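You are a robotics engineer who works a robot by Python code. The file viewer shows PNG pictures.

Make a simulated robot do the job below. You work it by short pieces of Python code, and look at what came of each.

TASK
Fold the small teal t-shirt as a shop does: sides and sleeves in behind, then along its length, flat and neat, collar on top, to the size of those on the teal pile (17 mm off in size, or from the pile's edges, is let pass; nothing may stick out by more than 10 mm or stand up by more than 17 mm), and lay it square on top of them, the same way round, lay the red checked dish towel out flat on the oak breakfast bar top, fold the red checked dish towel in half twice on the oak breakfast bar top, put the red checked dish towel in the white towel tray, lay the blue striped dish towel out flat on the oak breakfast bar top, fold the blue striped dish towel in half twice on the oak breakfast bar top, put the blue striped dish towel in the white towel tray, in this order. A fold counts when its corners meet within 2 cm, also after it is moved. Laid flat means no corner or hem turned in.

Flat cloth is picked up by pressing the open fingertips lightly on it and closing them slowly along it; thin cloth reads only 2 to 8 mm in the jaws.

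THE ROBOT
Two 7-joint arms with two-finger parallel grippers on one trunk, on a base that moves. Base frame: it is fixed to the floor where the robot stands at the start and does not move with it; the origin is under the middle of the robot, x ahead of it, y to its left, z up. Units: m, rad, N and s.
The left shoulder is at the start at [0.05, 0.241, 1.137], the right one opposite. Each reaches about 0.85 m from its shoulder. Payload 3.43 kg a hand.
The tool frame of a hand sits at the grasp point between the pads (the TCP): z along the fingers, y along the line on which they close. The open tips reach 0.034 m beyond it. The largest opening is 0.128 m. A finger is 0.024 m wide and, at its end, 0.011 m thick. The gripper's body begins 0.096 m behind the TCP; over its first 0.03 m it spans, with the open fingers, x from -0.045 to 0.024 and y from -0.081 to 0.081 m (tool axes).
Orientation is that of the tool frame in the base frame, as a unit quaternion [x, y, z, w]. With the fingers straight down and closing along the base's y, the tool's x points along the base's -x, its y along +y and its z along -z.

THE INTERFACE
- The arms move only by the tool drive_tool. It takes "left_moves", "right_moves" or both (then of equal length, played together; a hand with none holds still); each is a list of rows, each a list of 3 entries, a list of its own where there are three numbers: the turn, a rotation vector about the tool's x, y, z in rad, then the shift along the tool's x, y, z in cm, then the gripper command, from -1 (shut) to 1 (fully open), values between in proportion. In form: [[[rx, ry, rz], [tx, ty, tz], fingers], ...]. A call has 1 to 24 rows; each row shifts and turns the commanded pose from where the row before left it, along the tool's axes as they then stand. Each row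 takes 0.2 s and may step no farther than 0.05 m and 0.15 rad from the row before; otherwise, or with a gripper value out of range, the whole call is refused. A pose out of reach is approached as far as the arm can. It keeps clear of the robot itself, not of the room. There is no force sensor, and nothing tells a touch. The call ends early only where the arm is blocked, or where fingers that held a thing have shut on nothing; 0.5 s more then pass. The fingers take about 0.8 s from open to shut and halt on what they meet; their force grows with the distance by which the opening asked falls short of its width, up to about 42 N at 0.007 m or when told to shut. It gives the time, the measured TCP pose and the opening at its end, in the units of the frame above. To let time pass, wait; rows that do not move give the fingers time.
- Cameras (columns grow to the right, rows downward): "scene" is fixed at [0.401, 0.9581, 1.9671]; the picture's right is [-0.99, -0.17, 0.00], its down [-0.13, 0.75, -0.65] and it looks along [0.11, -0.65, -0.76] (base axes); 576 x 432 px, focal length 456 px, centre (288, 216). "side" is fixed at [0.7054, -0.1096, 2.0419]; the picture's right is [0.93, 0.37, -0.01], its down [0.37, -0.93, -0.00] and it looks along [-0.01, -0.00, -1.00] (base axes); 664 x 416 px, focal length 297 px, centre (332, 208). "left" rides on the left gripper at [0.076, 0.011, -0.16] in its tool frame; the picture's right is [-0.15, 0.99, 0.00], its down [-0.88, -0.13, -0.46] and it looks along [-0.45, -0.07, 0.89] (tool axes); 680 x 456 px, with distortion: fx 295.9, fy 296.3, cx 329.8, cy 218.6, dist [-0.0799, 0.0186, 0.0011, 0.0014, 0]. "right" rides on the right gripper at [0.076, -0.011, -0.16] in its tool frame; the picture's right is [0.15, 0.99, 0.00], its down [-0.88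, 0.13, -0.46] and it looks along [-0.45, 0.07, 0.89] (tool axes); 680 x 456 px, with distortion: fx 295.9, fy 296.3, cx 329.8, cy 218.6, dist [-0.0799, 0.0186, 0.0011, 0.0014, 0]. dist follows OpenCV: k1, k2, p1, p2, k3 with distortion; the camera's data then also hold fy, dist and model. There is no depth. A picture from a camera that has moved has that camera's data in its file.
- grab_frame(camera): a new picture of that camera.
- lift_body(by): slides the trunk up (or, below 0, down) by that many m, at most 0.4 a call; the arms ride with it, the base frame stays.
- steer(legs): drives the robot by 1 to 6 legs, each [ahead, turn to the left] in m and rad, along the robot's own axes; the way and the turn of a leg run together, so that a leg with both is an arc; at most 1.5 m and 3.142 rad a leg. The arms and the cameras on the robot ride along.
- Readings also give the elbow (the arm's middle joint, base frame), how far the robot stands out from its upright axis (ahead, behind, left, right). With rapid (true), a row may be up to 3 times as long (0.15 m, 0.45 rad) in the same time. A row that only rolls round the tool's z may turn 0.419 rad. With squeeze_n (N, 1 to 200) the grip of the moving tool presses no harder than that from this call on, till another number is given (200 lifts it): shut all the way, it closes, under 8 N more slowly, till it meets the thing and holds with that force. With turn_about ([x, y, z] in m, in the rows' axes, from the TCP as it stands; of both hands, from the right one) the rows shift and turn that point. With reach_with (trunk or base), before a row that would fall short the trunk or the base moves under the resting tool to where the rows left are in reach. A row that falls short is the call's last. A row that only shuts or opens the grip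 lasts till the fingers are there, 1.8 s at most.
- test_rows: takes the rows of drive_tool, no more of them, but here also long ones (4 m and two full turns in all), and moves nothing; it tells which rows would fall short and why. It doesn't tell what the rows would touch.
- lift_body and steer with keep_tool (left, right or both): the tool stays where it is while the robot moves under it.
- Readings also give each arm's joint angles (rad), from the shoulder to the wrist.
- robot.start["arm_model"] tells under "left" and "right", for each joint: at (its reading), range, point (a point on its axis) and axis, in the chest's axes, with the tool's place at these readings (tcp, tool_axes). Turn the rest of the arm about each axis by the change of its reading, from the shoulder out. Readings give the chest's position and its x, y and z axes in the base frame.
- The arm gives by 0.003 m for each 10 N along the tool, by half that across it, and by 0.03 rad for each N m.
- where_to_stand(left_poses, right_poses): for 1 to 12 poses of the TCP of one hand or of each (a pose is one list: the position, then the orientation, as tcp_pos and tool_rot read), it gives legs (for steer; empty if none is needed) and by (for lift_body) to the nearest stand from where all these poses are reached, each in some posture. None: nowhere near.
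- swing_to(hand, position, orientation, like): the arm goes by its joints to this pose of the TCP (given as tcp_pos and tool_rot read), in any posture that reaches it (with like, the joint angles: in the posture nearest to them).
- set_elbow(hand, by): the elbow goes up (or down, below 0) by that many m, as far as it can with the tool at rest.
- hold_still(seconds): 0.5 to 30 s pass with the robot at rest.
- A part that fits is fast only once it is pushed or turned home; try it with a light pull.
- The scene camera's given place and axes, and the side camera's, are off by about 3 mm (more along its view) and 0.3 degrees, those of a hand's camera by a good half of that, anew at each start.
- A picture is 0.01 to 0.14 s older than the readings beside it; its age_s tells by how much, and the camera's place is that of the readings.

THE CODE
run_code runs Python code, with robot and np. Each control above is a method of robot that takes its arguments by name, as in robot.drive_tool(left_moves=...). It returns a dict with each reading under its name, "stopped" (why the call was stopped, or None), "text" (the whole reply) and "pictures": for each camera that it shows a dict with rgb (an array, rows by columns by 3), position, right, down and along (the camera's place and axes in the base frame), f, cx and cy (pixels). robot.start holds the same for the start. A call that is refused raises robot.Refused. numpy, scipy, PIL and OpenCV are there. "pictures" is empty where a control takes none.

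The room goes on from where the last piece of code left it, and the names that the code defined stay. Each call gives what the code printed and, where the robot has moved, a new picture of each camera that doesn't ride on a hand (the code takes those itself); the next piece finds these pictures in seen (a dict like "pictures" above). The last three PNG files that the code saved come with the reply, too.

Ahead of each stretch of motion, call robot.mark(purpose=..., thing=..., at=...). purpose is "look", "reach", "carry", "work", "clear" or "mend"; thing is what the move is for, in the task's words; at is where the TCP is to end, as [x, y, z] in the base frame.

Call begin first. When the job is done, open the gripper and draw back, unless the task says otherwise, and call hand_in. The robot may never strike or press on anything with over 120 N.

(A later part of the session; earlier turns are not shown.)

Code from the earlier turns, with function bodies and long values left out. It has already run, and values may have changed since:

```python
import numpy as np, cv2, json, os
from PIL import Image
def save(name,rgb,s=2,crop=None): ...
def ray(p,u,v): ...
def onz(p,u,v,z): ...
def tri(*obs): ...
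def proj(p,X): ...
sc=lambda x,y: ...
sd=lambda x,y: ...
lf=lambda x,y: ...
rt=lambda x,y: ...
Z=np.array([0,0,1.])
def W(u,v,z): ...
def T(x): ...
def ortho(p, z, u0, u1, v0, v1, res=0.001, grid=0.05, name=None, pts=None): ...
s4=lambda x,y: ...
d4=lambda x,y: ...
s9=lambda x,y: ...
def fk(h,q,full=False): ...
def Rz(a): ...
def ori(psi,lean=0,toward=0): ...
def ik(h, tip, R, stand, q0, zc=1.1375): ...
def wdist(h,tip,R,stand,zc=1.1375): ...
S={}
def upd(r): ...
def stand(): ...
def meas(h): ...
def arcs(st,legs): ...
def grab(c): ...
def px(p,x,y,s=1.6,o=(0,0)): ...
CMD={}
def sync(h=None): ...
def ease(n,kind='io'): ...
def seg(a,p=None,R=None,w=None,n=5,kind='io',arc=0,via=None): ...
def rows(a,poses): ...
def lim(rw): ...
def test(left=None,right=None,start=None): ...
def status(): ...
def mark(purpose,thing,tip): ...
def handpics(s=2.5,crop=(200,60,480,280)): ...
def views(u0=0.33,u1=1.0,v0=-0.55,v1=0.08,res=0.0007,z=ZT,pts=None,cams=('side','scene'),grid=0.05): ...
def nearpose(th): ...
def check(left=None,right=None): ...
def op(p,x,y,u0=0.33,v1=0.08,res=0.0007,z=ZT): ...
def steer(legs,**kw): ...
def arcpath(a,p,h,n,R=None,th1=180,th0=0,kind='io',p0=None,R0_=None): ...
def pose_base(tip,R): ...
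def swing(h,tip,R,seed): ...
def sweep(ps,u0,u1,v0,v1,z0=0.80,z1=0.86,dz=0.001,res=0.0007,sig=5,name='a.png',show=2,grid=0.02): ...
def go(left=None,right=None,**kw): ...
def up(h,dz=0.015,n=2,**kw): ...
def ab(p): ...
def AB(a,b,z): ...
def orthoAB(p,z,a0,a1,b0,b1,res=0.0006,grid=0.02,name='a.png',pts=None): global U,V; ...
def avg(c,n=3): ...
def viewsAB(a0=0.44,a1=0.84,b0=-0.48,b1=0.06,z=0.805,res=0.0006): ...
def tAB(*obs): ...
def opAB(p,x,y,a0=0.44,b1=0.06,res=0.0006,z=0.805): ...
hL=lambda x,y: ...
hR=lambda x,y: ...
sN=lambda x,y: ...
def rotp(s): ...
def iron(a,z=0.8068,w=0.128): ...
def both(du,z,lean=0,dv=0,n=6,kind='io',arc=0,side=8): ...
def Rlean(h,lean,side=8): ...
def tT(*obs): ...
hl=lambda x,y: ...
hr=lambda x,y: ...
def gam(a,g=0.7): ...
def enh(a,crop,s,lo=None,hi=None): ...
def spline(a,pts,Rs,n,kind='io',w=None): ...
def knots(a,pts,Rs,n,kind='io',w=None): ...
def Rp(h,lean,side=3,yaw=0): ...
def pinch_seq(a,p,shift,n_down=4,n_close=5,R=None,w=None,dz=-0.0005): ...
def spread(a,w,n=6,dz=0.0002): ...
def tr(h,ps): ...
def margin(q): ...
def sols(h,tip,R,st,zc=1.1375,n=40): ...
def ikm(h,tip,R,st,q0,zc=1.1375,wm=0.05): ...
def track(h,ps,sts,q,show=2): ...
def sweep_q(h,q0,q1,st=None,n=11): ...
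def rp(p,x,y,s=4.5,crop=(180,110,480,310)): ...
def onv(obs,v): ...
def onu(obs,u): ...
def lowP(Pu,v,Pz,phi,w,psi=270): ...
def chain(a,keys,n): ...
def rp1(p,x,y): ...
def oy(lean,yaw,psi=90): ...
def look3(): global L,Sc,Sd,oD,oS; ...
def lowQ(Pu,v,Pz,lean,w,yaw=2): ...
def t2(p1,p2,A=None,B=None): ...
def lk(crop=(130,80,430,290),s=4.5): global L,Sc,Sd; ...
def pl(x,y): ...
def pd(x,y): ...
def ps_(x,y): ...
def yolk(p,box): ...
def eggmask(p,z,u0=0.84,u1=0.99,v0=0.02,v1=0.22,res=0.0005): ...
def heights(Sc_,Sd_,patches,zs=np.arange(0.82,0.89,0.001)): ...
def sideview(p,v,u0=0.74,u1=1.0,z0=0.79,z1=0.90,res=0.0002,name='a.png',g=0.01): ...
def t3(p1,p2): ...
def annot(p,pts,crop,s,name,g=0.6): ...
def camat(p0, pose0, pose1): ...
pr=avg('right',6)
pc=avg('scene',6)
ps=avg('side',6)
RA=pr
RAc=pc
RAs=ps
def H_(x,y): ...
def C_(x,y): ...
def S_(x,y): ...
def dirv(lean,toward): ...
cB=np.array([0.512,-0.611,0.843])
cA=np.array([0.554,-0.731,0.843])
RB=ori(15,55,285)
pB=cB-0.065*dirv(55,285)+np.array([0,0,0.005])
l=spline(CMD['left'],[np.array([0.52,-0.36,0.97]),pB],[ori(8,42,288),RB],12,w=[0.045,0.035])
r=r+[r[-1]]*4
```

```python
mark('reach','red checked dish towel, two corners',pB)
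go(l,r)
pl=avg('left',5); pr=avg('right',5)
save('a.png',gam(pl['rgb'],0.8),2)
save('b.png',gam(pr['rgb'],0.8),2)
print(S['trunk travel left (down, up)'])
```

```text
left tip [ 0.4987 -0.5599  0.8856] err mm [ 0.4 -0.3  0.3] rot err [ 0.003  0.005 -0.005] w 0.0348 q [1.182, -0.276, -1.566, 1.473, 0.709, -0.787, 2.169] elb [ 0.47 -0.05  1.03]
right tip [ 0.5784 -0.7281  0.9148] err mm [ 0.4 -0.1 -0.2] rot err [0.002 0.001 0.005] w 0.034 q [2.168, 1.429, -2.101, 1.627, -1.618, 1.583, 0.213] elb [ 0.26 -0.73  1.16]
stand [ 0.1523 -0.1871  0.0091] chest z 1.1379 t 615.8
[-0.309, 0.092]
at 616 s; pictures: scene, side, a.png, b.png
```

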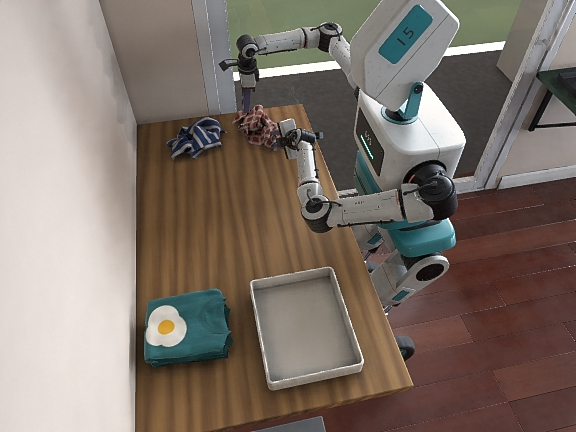

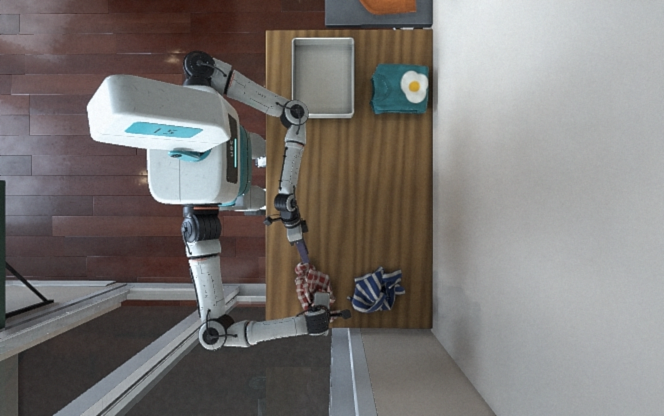

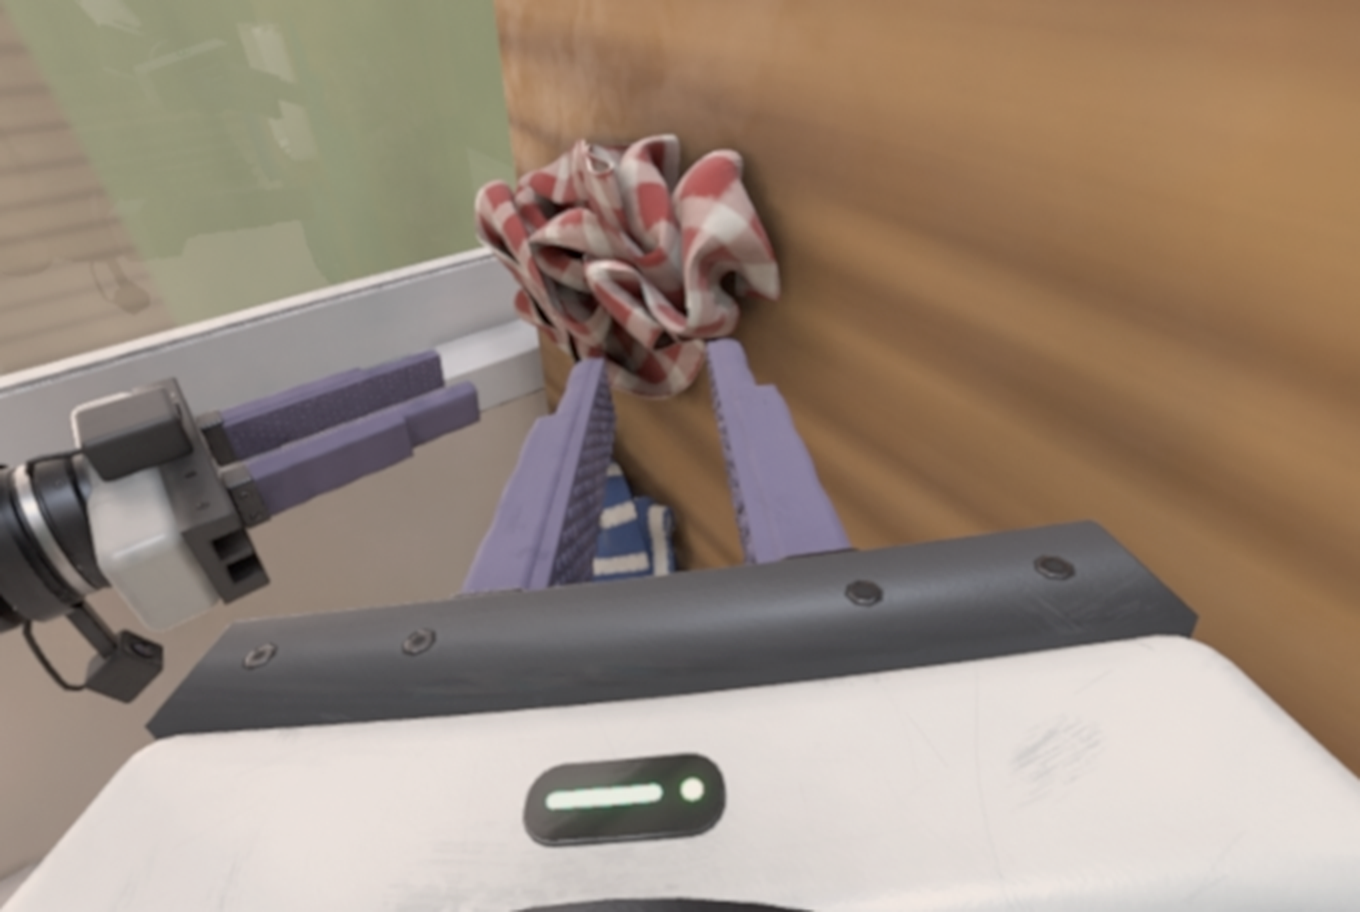

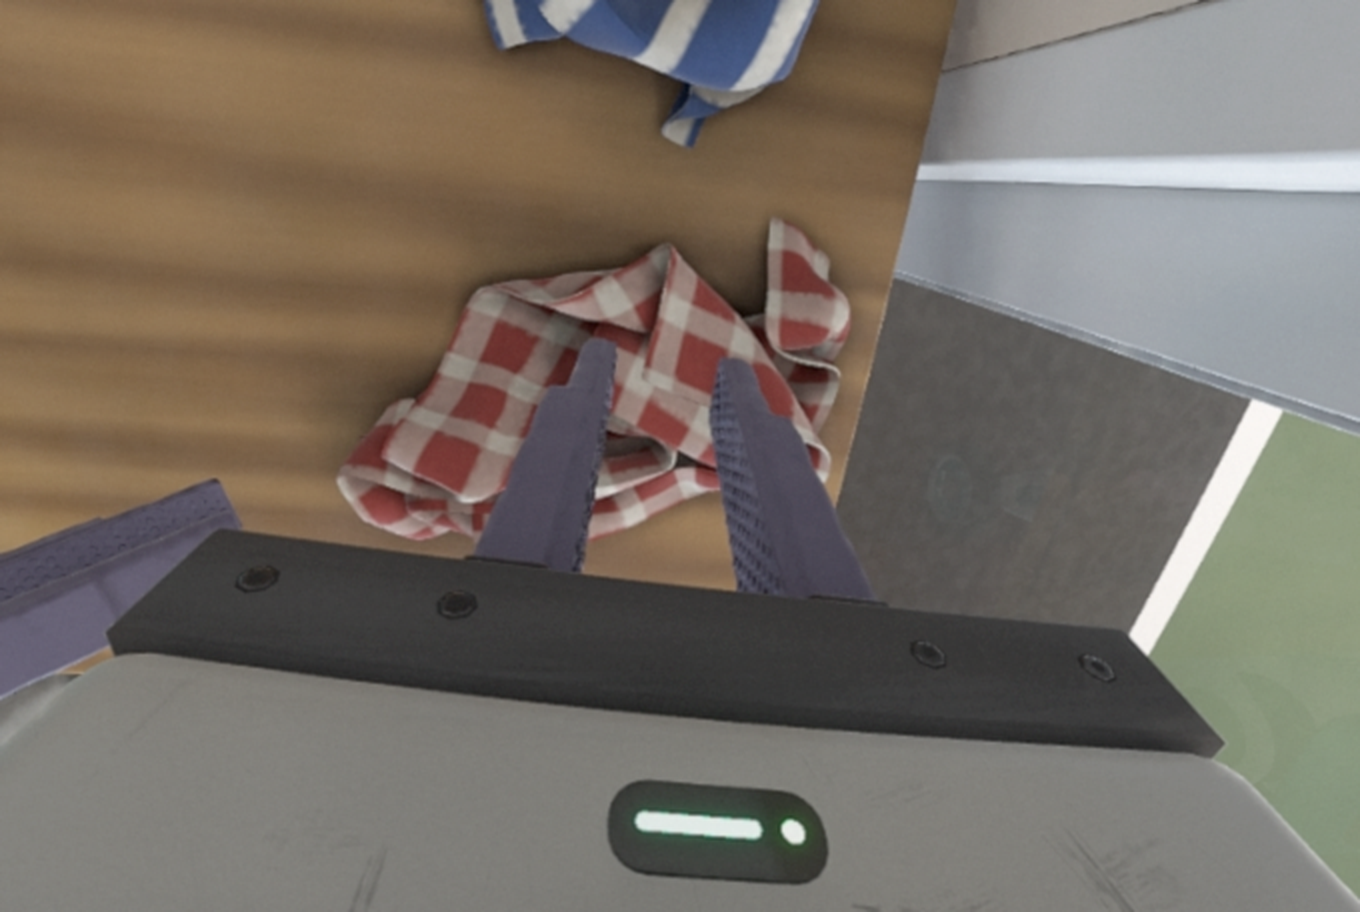

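```python
L10=pl;R10=pr
def projn(p,X):
    X=np.asarray(X,float)
    d=X-np.array(p['position'])
    xc=d@np.array(p['right']);yc=d@np.array(p['down']);zc=d@np.array(p['along'])
    zc=np.where(zc<1e-4,1e-4,zc)
    x=xc/zc;y=yc/zc
    if p.get('dist') is not None:
        k1,k2,p1_,p2_,k3=p['dist'];r2=np.minimum(x*x+y*y,4)
        f=1+k1*r2+k2*r2*r2+k3*r2**3
        x,y=x*f+2*p1_*x*y+p2_*(r2+2*x*x),y*f+p1_*(r2+2*y*y)+2*p2_*x*y
    return p['f']*x+p['cx'],p.get('fy',p['f'])*y+p['cy']
def Wv(t): return W(*t)
print(proj(L10,Wv(cB)),projn(L10,Wv(cB)),L10.keys())
def vcam(p,X,half,N=900,up=None,g=0.75,name=None,pts=None,asp=1.0):
    """upright virtual view looking at table point X, half-width 'half' m at X. returns pic dict"""
    C=np.array(p['position']);a=Wv(X)-C;dist=np.linalg.norm(a);a/=dist
    upv=Z if up is None else (Wv(up)-Wv([0,0,0]))
    r=np.cross(a,upv);r/=np.linalg.norm(r);d=np.cross(a,r)
    f=N/2*dist/half;M=int(N*asp)
    xs,ys=np.meshgrid(np.arange(N)-N/2,np.arange(M)-M/2)
    Xs=C+a+xs[...,None]/f*r+ys[...,None]/f*d
    mx,my=projn(p,Xs)
    im=cv2.remap(np.asarray(p['rgb']).astype(np.uint8),mx.astype(np.float32),my.astype(np.float32),cv2.INTER_CUBIC)
    q=dict(rgb=im,position=C,right=r,down=d,along=a,f=f,cx=N/2,cy=M/2)
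    if name:
        o=np.ascontiguousarray(gam(im,g)).astype(np.uint8)
        for t in (pts or []):
            x,y=projn(q,Wv(t));cv2.circle(o,(int(x),int(y)),4,(0,255,0),1)
        Image.fromarray(o).save(name)
    return q
vB=vcam(L10,[0.52,-0.65,0.835],0.075,1100,name='a.png',pts=[cA,cB])
vA=vcam(R10,[0.56,-0.72,0.835],0.07,1000,up=[1,0,0],name='b.png',pts=[cA,cB])
vB2=vcam(R10,[0.52,-0.63,0.835],0.06,800,up=[1,0,0],name='c.png',pts=[cA,cB])
```

```text
[335.2249 161.3021] (np.float64(335.2249156863344), np.float64(161.30205056476228)) dict_keys(['position', 'right', 'down', 'along', 'f', 'cx', 'cy', 'fy', 'dist', 'model', 'age_s', 'rgb'])
at 616 s; pictures: a.png, b.png, c.png
```

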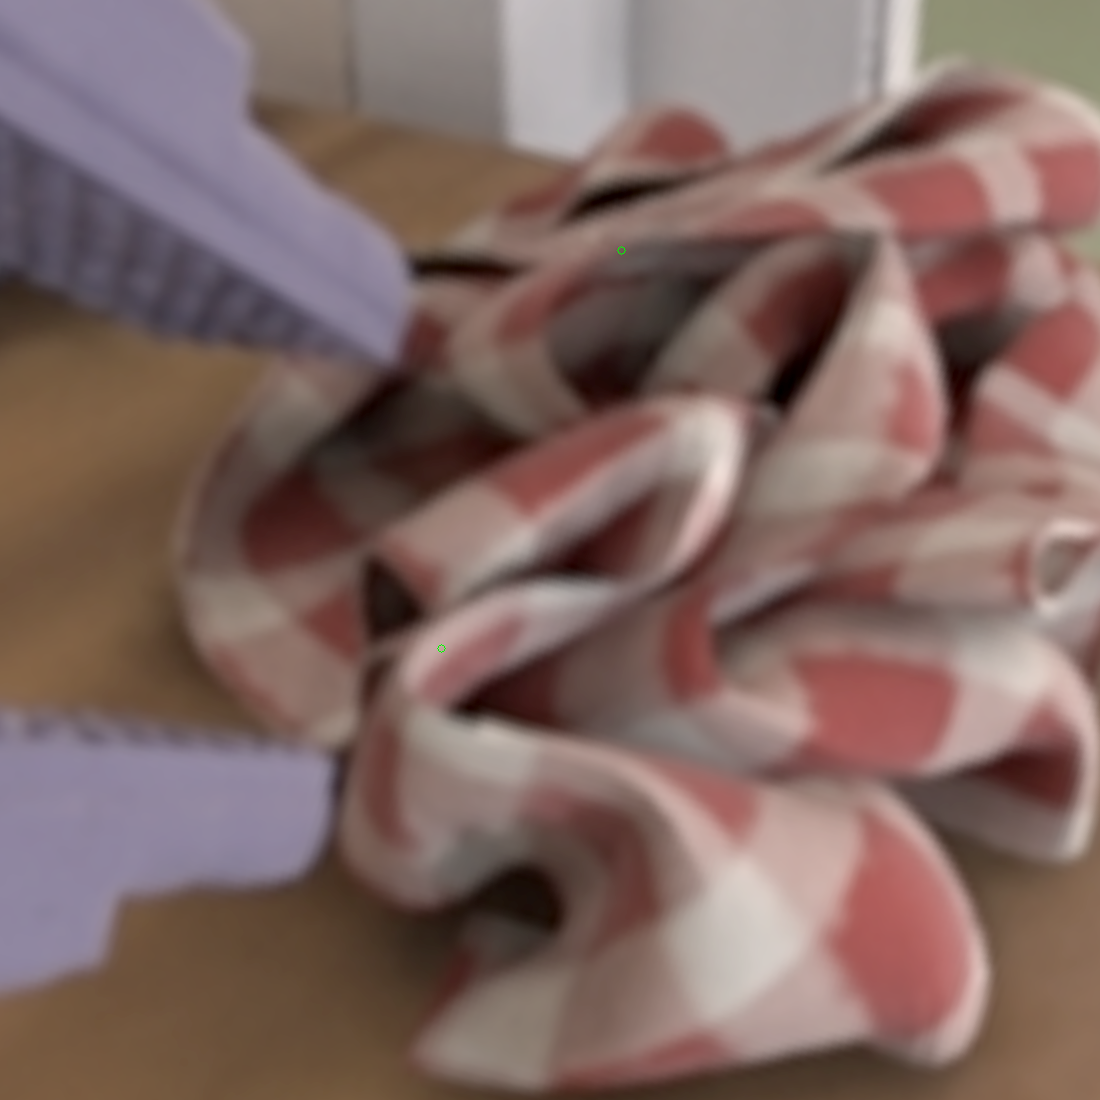

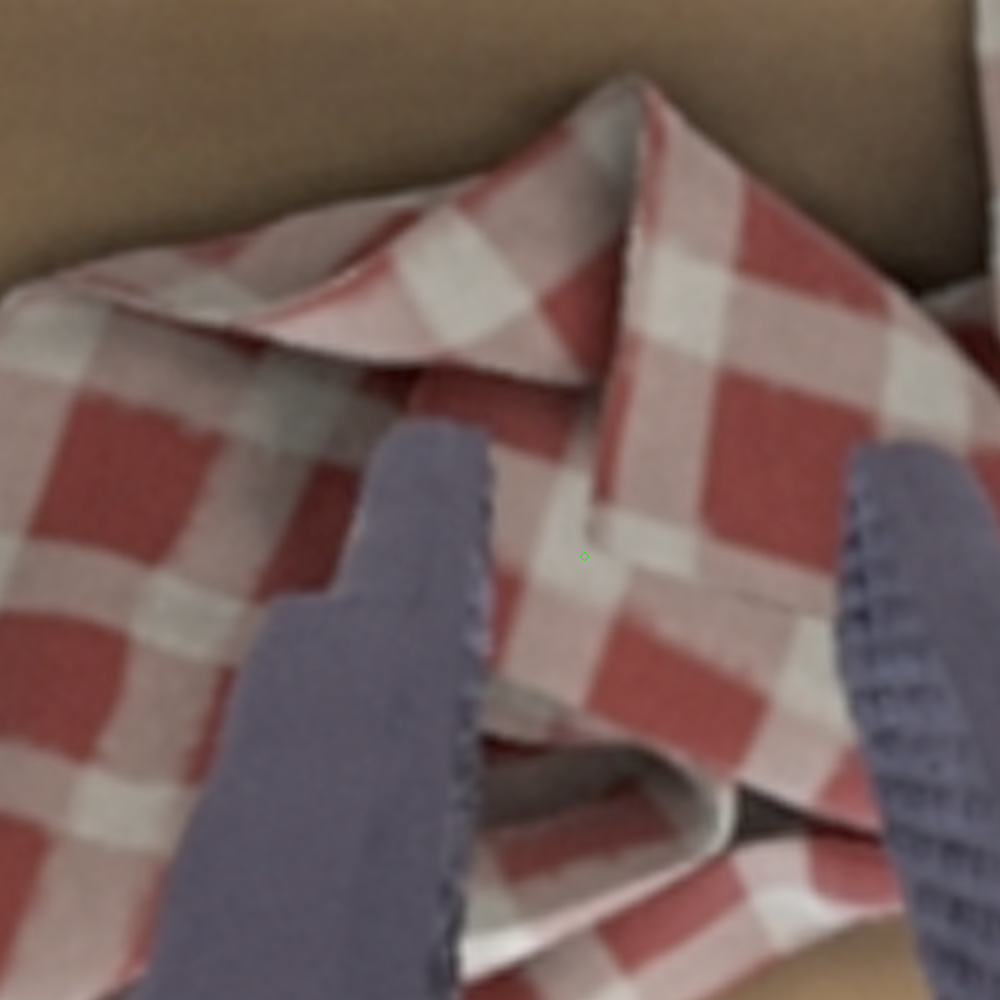

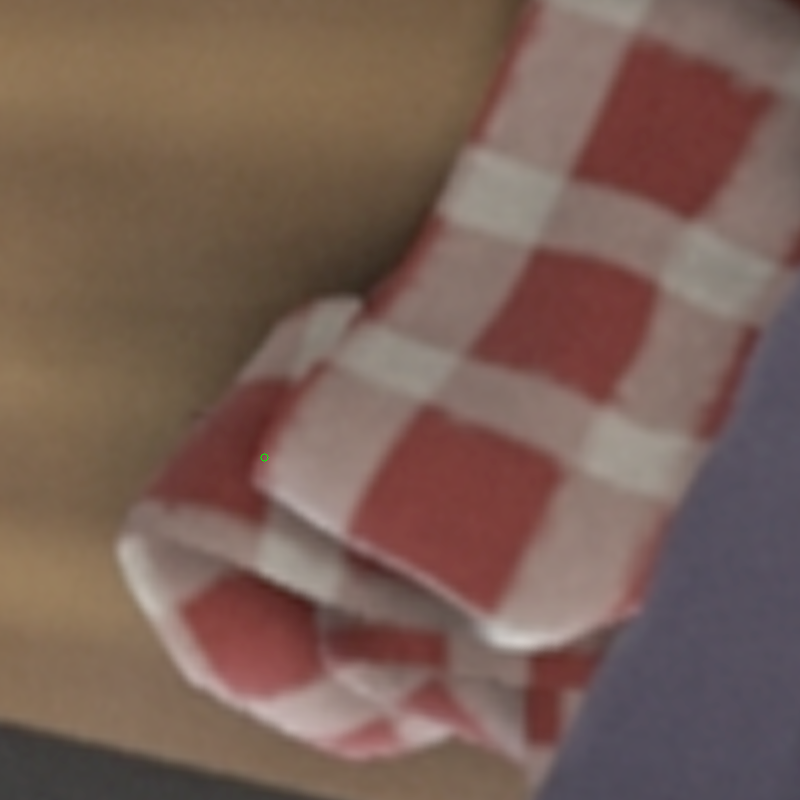

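```python
def Q(q,x,y): return (q,x,y)
print(px(RA,157,683,5,(255,0))[1:])
for nm,o in dict(B=[H_(157,683),Q(vB,432,612),Q(vB2,255,482)],B1=[H_(178,575),Q(vB,368,545),Q(vB2,340,345)],B2=[H_(370,722),Q(vB,730,420),Q(vB2,510,645)],
  Bsq=[H_(348,697),Q(vB,670,420),Q(vB2,492,612)],Bsq0=[H_(230,690),Q(vB,533,512),Q(vB2,350,535)],
  Lo=[H_(75,750),Q(vB,400,690),Q(vB2,122,545)],
  A=[H_(668,332),Q(vA,593,540)],F=[H_(640,45),Q(vA,635,75),C_(232,412)],Aw=[H_(725,220),Q(vA,718,360)],Asq=[H_(735,340),Q(vA,700,535)],Ax=[H_(655,262),Q(vA,600,385)],
  pk=[H_(603,190),Q(vA,535,305)],pk2=[H_(538,138),Q(vA,455,208)],hump=[H_(643,295),Q(vA,570,472)],ed=[H_(540,255),Q(vA,430,368)]).items():
    print(nm,tT(*o))
for X in [(0.554,-0.731,0.843),(0.554,-0.731,0.85),(0.554,-0.731,0.857),(0.58,-0.731,0.843),(0.58,-0.731,0.85)]:
    print(X,projn(vB,Wv(X)))
```

```text
(285.9, 136.1)
B (array([ 0.5112, -0.6111,  0.8487]), [0.0012, 0.0018, 0.0006])
B1 (array([ 0.5312, -0.6227,  0.8453]), [0.0014, 0.0007, 0.0013])
B2 (array([ 0.4947, -0.6528,  0.8602]), [0.0011, 0.0004, 0.0008])
Bsq (array([ 0.5007, -0.6495,  0.8604]), [0.0009, 0.0012, 0.0006])
Bsq0 (array([ 0.5072, -0.6268,  0.8555]), [0.001, 0.0012, 0.0007])
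Lo (array([ 0.5014, -0.5909,  0.8527]), [0.001, 0.0024, 0.0015])
A (array([ 0.5571, -0.7316,  0.8451]), [0.0003, 0.0003])
F (array([ 0.6109, -0.7377,  0.8309]), [0.0021, 0.0071, 0.0092])
Aw (array([ 0.5779, -0.7517,  0.8282]), [0.0001, 0.0001])
Asq (array([ 0.5536, -0.7489,  0.8338]), [0.0002, 0.0002])
Ax (array([ 0.5731, -0.7362,  0.8233]), [0.0008, 0.0008])
pk (array([ 0.5873, -0.7249,  0.8337]), [0.0, 0.0])
pk2 (array([ 0.6001, -0.7143,  0.8286]), [0.0001, 0.0001])
hump (array([ 0.5654, -0.7289,  0.8398]), [0.0004, 0.0004])
ed (array([ 0.5779, -0.7107,  0.8298]), [0.0, 0.0])
(0.554, -0.731, 0.843) (np.float64(621.7042166958504), np.float64(250.31860153313676))
(0.554, -0.731, 0.85) (np.float64(622.3688117530205), np.float64(211.07311798022403))
(0.554, -0.731, 0.857) (np.float64(623.0458417466339), np.float64(171.09332999877216))
(0.58, -0.731, 0.843) (np.float64(490.3071450749959), np.float64(220.90982903455915))
(0.58, -0.731, 0.85) (np.float64(489.77025713946387), np.float64(182.56167116036096))
at 616 s; pictures: none, as the robot has not moved
```

```python
def nlow(lean,toward):
    a=np.radians(lean);t=np.radians(toward)
    return np.array([-np.cos(a)*np.cos(t),-np.cos(a)*np.sin(t),-np.sin(a)])
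def lowS(e,lean,toward,w,psi=None):
    """pose whose LOWER finger's inner tip edge is at e; closing axis in the vertical plane"""
    return (np.array(e,float)-w/2*nlow(lean,toward), ori(toward+90 if psi is None else psi,lean,toward), w)
g1=lowS([0.521,-0.606,0.839],65,268,0.030)
g0=lowS([0.519,-0.592,0.866],63,272,0.031)
l=spline(CMD['left'],[g0[0],g1[0]],[g0[1],g1[1]],7,w=[0.03,0.03])
print(g1[0],check(l,None))
mark('reach','red checked dish towel, corner',g1[0])
go(l,None)
def lookB(X=(0.52,-0.625,0.845),half=0.055):
    global pl,pr,vB,vB2
    pl=avg('left',4); pr=avg('right',4)
    vB=vcam(pl,X,half,900,name='a.png')
    vB2=vcam(pr,X,half*1.3,900,up=[1,0,0],name='b.png')
lookB()
```

```text
[ 0.5208 -0.6123  0.8526] left hand would fall short: row 3, 4, 5, 6 (row 3: the arm would meet the robot's body; short by 0.013 m and 0.07 rad; no clear posture reaches the last pose from here; with reach_with the robot looks for a place from which the rows are in reach)
Traceback (most recent call last):
  File "code228", line 12, in <module>
    go(l,None)
    ~~^^^^^^^^
  File "code45", line 14, in go
    return _go(out.get('left'),out.get('right'),**kw)
  File "code16", line 14, in go
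    if 'every row is in reach' not in t: raise RuntimeError('not run: '+t)
                                         ^^^^^^^^^^^^^^^^^^^^^^^^^^^^^^^^^
RuntimeError: not run: left hand would fall short: row 3, 4, 5, 6 (row 3: the arm would meet the robot's body; short by 0.013 m and 0.07 rad; no clear posture reaches the last pose from here; with reach_with the robot looks for a place from which the rows are in reach)
at 616 s; pictures: scene, side
```

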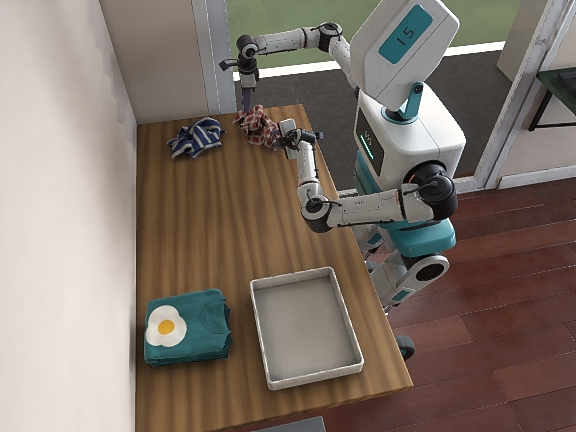

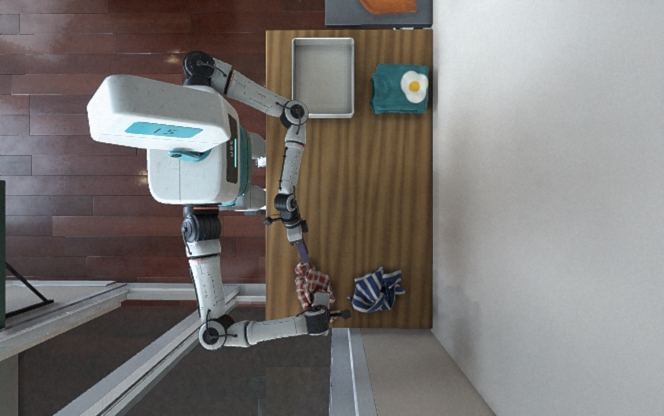

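```python
for ln_,tw in [(65,285),(65,295),(55,285),(55,270),(45,270),(45,285),(65,255),(55,255)]:
    g1=lowS([0.521,-0.606,0.839],ln_,tw,0.030)
    g2=lowS([0.523,-0.636,0.836],ln_,tw,0.030)
    l=seg(CMD['left'],g1[0],g1[1],0.03,n=5)+[g2]
    print(ln_,tw,check(l,None)[:200])
```

```text
65 285 left hand would fall short: row 2, 3, 4, 5, 6 (row 2: the arm would meet the robot's body; short by 0.014 m and 0.035 rad; no clear posture reaches the last pose from here; with reach_with the robot l
65 295 left hand would fall short: row 1, 2, 3, 4, 5, 6 (row 1: the arm would meet the robot's body; short by 0.006 m and 0.017 rad; no clear posture reaches the last pose from here; with reach_with the robo
55 285 left hand would fall short: row 1, 2, 3, 4, 5, 6 (row 1: the arm would meet the robot's body; short by 0.008 m and 0.0 rad; no clear posture reaches the last pose from here; with reach_with the robot 
55 270 left hand would fall short: row 2, 3, 4, 5, 6 (row 2: the arm would meet the robot's body; short by 0.016 m and 0.052 rad; no clear posture reaches the last pose from here; with reach_with the robot l
45 270 left hand would fall short: row 1, 2, 3, 4, 5, 6 (row 1: the arm would meet the robot's body; short by 0.008 m and 0.035 rad; no clear posture reaches the last pose from here; with reach_with the robo
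45 285 left hand would fall short: row 1, 2, 3, 4, 5, 6 (row 1: the arm would meet the robot's body; short by 0.01 m and 0.017 rad; no clear posture reaches the last pose from here; with reach_with the robot
65 255 left hand would fall short: row 3, 4, 5, 6 (row 3: the arm would meet the robot's body; short by 0.016 m and 0.122 rad; no clear posture reaches the last pose from here; with reach_with the robot look
55 255 left hand would fall short: row 2, 3, 4, 5, 6 (row 2: the arm would meet the robot's body; short by 0.013 m and 0.105 rad; no clear posture reaches the last pose from here; with reach_with the robot l
at 616 s; pictures: scene, side
```

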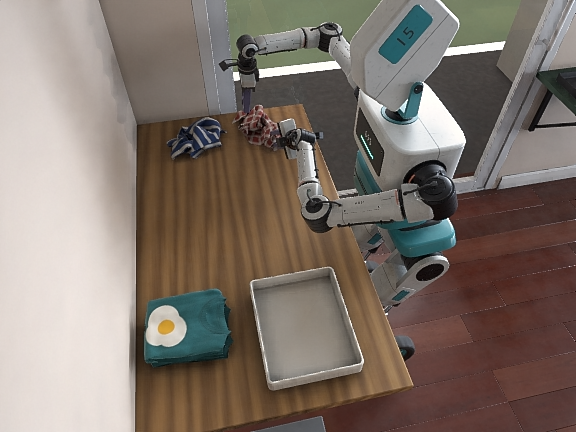

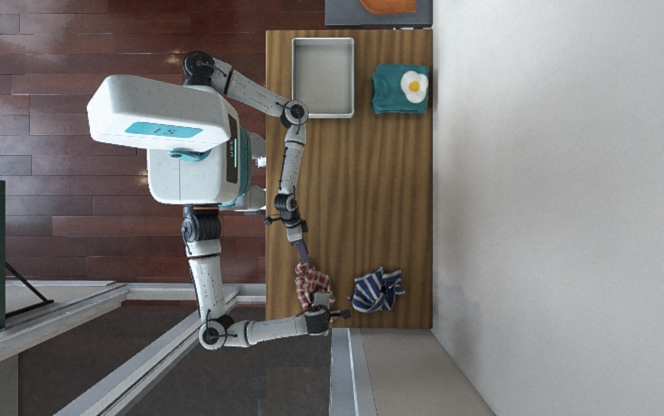

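```python
st=arcs(stand(),[[-0.025,-0.22]])
print(st)
ql=np.array(S['left_joint angles']);qr=np.array(S['right_joint angles'])
g2=lowS([0.523,-0.636,0.836],65,270,0.030)
print(ik('left',g2[0],g2[1],st,ql))
print(ik('left',g2[0],g2[1],stand(),ql))
print(ik('right',np.array([0.585,-0.74,0.83]),ori(180,15,270),st,qr))
print(S['stands out'])
```

```text
[ 0.1275 -0.1846 -0.2109]
(array([ 1.0109, -0.2504, -1.3547,  0.9821,  1.312 , -0.4435,  1.1433]), np.float64(1.956772920415079e-05), array([ 0.4539, -0.1058,  0.9843]))
(array([ 1.0405, -0.3814, -1.5701,  1.0068,  1.4374, -0.3304,  1.1346]), np.float64(0.02676608723481944), array([ 0.4432, -0.0772,  0.9958]))
(array([ 1.7661,  0.8281, -2.0712,  1.2398, -1.5893,  1.3266,  0.2019]), np.float64(5.284883081277985e-06), array([ 0.2958, -0.6886,  1.1712]))
[0.51, 0.28, 0.3, 0.6]
at 616 s; pictures: none, as the robot has not moved
```

```python
g1=lowS([0.521,-0.606,0.839],65,270,0.030)
g0=lowS([0.519,-0.592,0.866],63,273,0.031)
mark('reach','red checked dish towel, corner',g1[0])
steer([[-0.035,-0.30]],keep_tool='both')
sync()
l=spline(CMD['left'],[g0[0],g1[0]],[g0[1],g1[1]],7,w=[0.03,0.03])
print(g1[0],check(l,None))
go(l,None)
def lookB(X=(0.52,-0.625,0.845),half=0.055):
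    global pl,pr,vB,vB2
    pl=avg('left',4); pr=avg('right',4)
    vB=vcam(pl,X,half,900,name='a.png')
    vB2=vcam(pr,X,half*1.3,900,up=[1,0,0],name='b.png')
lookB()
```

```text
[ 0.521  -0.6123  0.8526] every row is in reach
left tip [ 0.5212 -0.6127  0.853 ] err mm [ 0.2 -0.3  0.4] rot err [ 0.    -0.002  0.   ] w 0.0317 q [1.278, -0.033, -1.749, 1.211, 1.265, -0.183, 1.656] elb [ 0.51 -0.08  1.05]
right tip [ 0.5787 -0.7271  0.9148] err mm [-0.1  0.   0. ] rot err [ 0.    -0.    -0.002] w 0.034 q [1.887, 0.742, -2.018, 1.122, -1.388, 1.407, 0.073] elb [ 0.26 -0.68  1.21]
stand [ 0.1147 -0.1834 -0.2889] chest z 1.1396 t 621.1
at 621 s; pictures: scene, side, a.png, b.png
```

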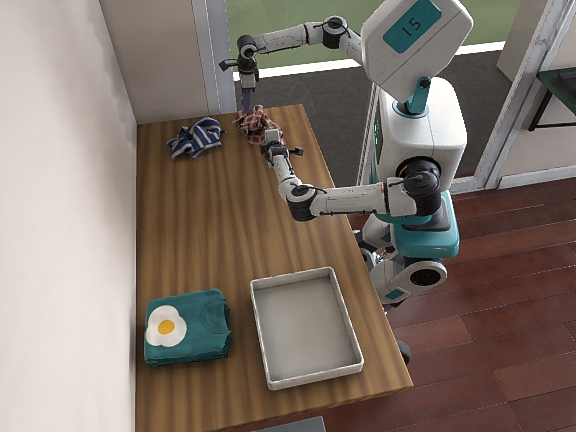

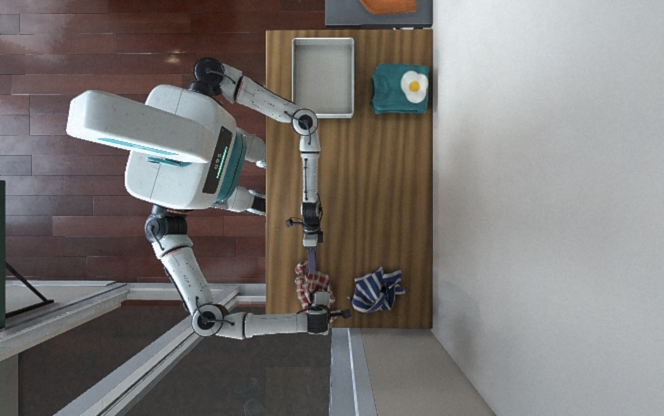

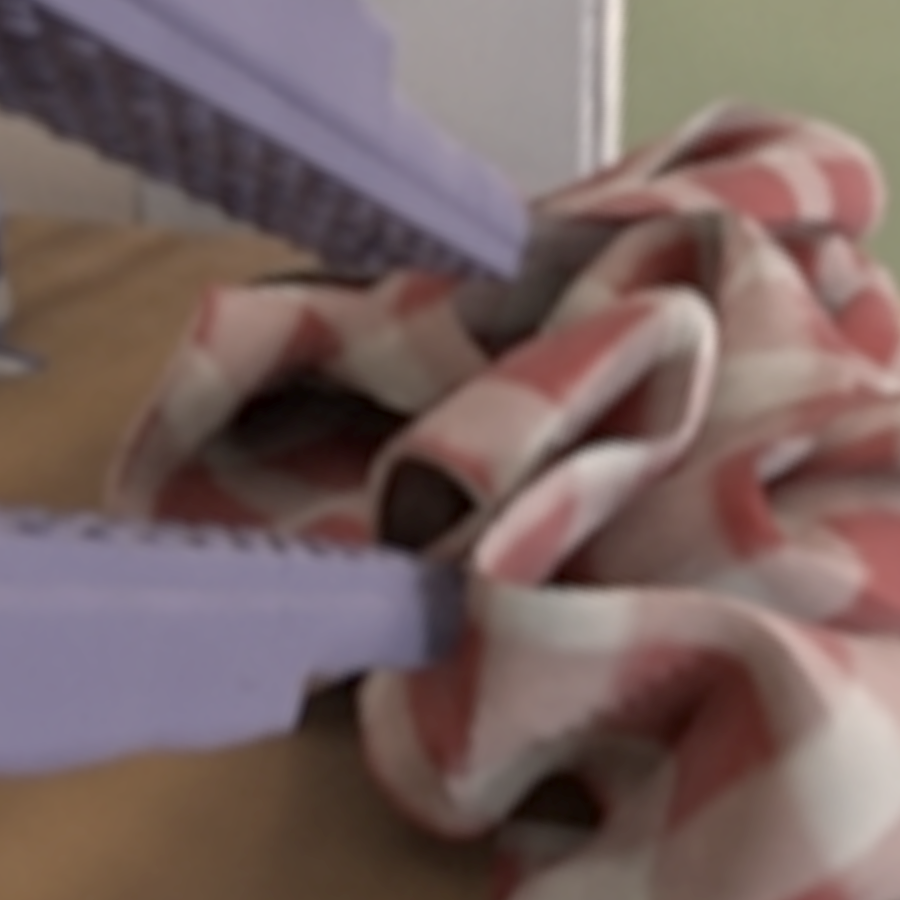

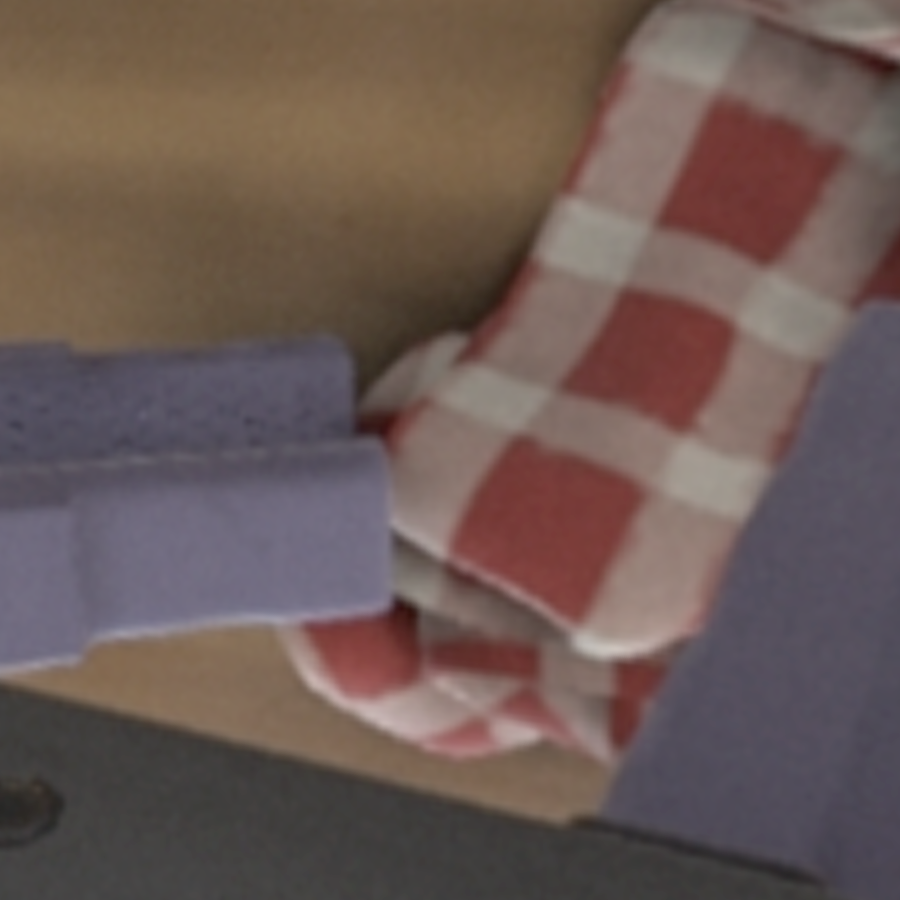

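```python
g2=lowS([0.5205,-0.632,0.838],65,270,0.030)
go(seg(CMD['left'],g2[0],g2[1],0.03,n=4),None)
lookB((0.52,-0.635,0.845))
```

```text
left tip [ 0.5212 -0.6381  0.8516] err mm [ 0.7  0.3 -0. ] rot err [ 0.002 -0.002 -0.   ] w 0.0317 q [1.257, -0.126, -1.723, 1.075, 1.48, -0.199, 1.422] elb [ 0.49 -0.1   1.04]
right tip [ 0.5787 -0.7272  0.9148] err mm [-0.  -0.1  0. ] rot err [ 0.    -0.    -0.002] w 0.034 q [1.887, 0.742, -2.018, 1.121, -1.388, 1.407, 0.073] elb [ 0.26 -0.68  1.21]
stand [ 0.1147 -0.1834 -0.2889] chest z 1.1393 t 622.3
at 622 s; pictures: scene, side, a.png, b.png
```

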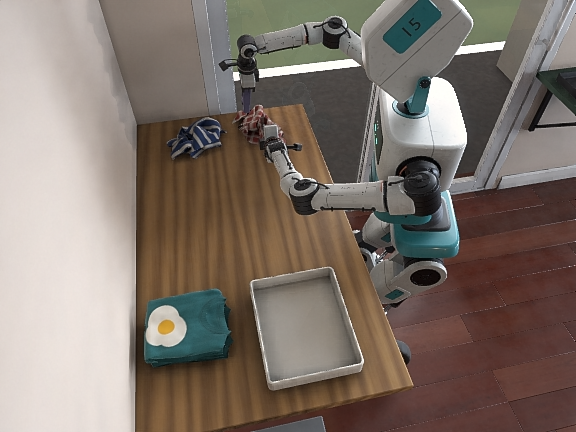

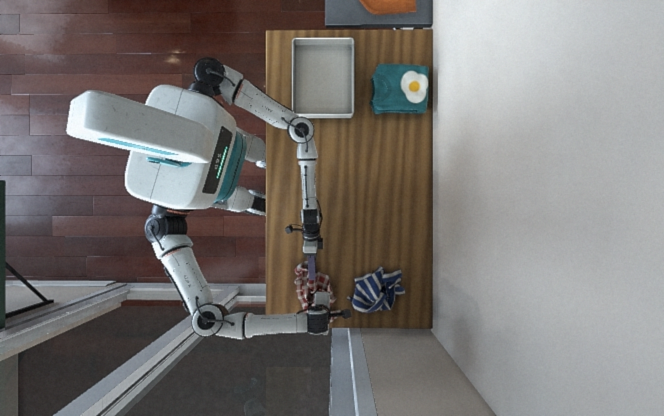

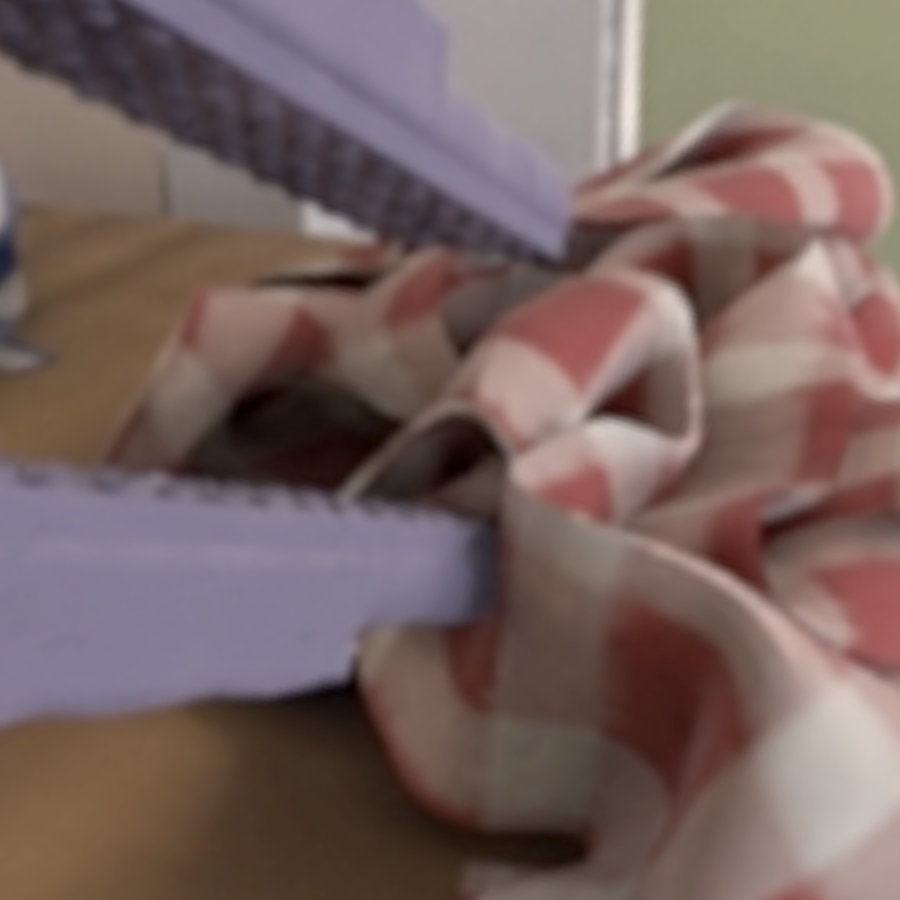

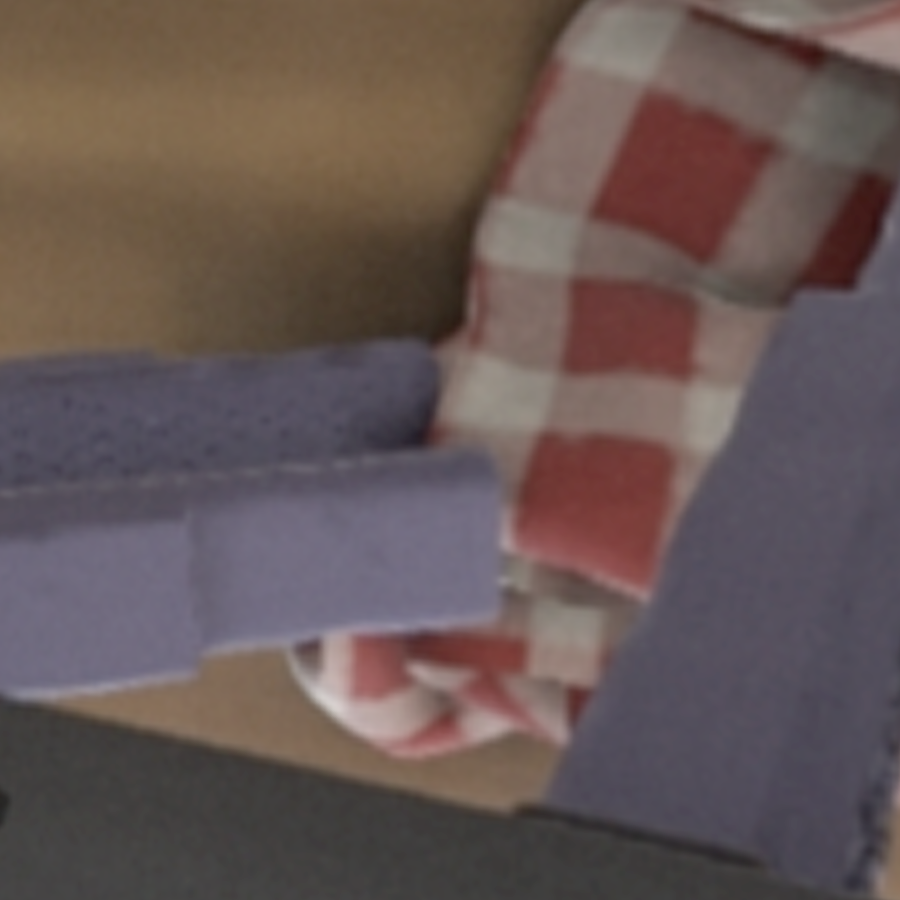

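```python
ga=lowS([0.524,-0.632,0.831],57,270,0.038)
l=seg(CMD['left'],ga[0],ga[1],0.038,n=3)
go(l,None)
lookB((0.52,-0.635,0.845))
```

```text
left tip [ 0.5255 -0.6423  0.8472] err mm [1.5 0.1 0.3] rot err [-0.002  0.001 -0.003] w 0.0378 q [1.309, -0.195, -1.703, 0.984, 1.559, -0.374, 1.384] elb [ 0.49 -0.12  1.06]
right tip [ 0.5787 -0.7272  0.9148] err mm [-0.  -0.1  0. ] rot err [ 0.    -0.    -0.002] w 0.034 q [1.887, 0.742, -2.018, 1.121, -1.388, 1.407, 0.073] elb [ 0.26 -0.68  1.21]
stand [ 0.1147 -0.1834 -0.2889] chest z 1.1393 t 623.8
at 624 s; pictures: scene, side, a.png, b.png
```

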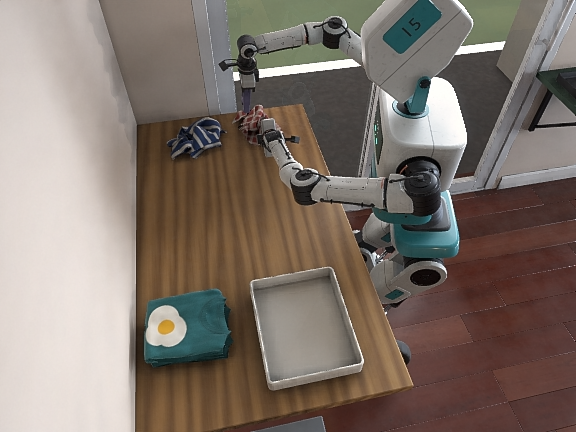

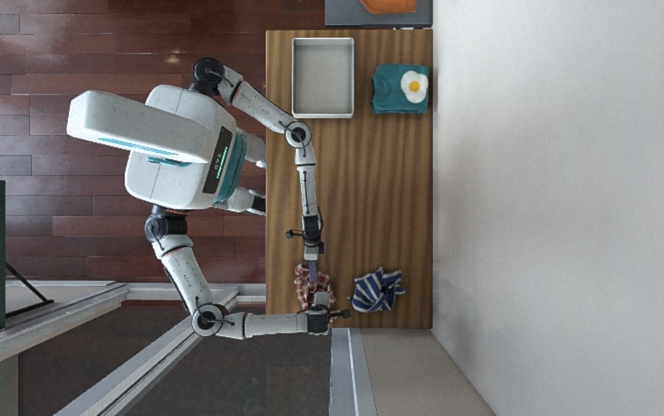

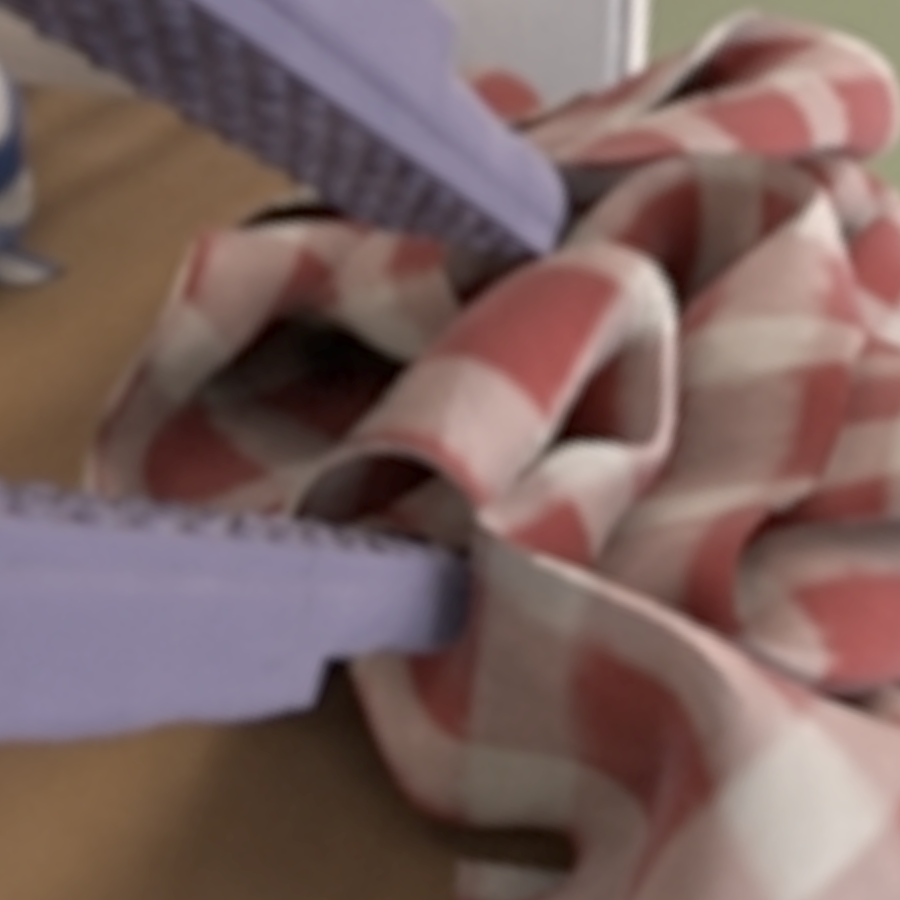

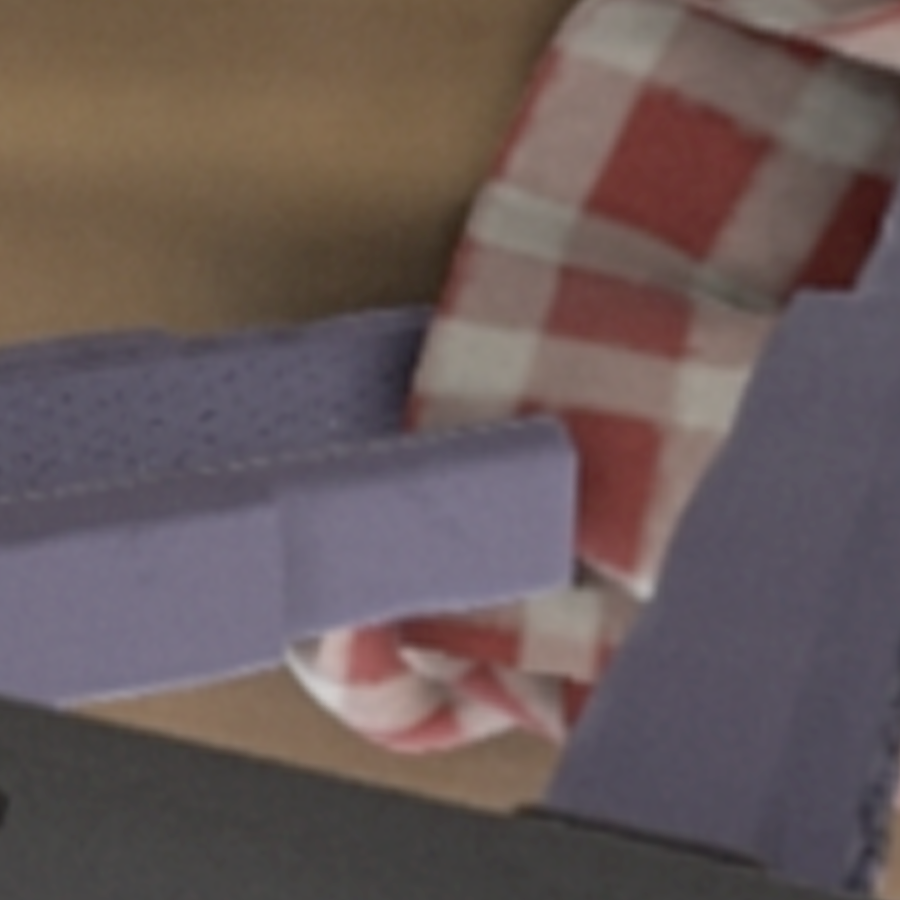

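```python
l=[lowS([0.524,-0.632-0.002*k/5,0.831+0.002*k/5],57,270,0.038*(1-k/5)) for k in range(1,6)]
l.append(l[-1])
go(l,None)
lookB((0.52,-0.635,0.845))
```

```text
left tip [ 0.5251 -0.6342  0.8326] err mm [ 1.1 -0.2 -0.4] rot err [-0.001  0.    -0.003] w 0.0021 q [1.283, -0.173, -1.716, 1.004, 1.536, -0.351, 1.388] elb [ 0.49 -0.12  1.05]
right tip [ 0.5786 -0.7272  0.9148] err mm [-0.1 -0.1  0. ] rot err [ 0.    -0.    -0.002] w 0.034 q [1.887, 0.742, -2.018, 1.121, -1.388, 1.407, 0.073] elb [ 0.26 -0.68  1.21]
stand [ 0.1147 -0.1834 -0.2889] chest z 1.1393 t 625.3
at 625 s; pictures: scene, side, a.png, b.png
```

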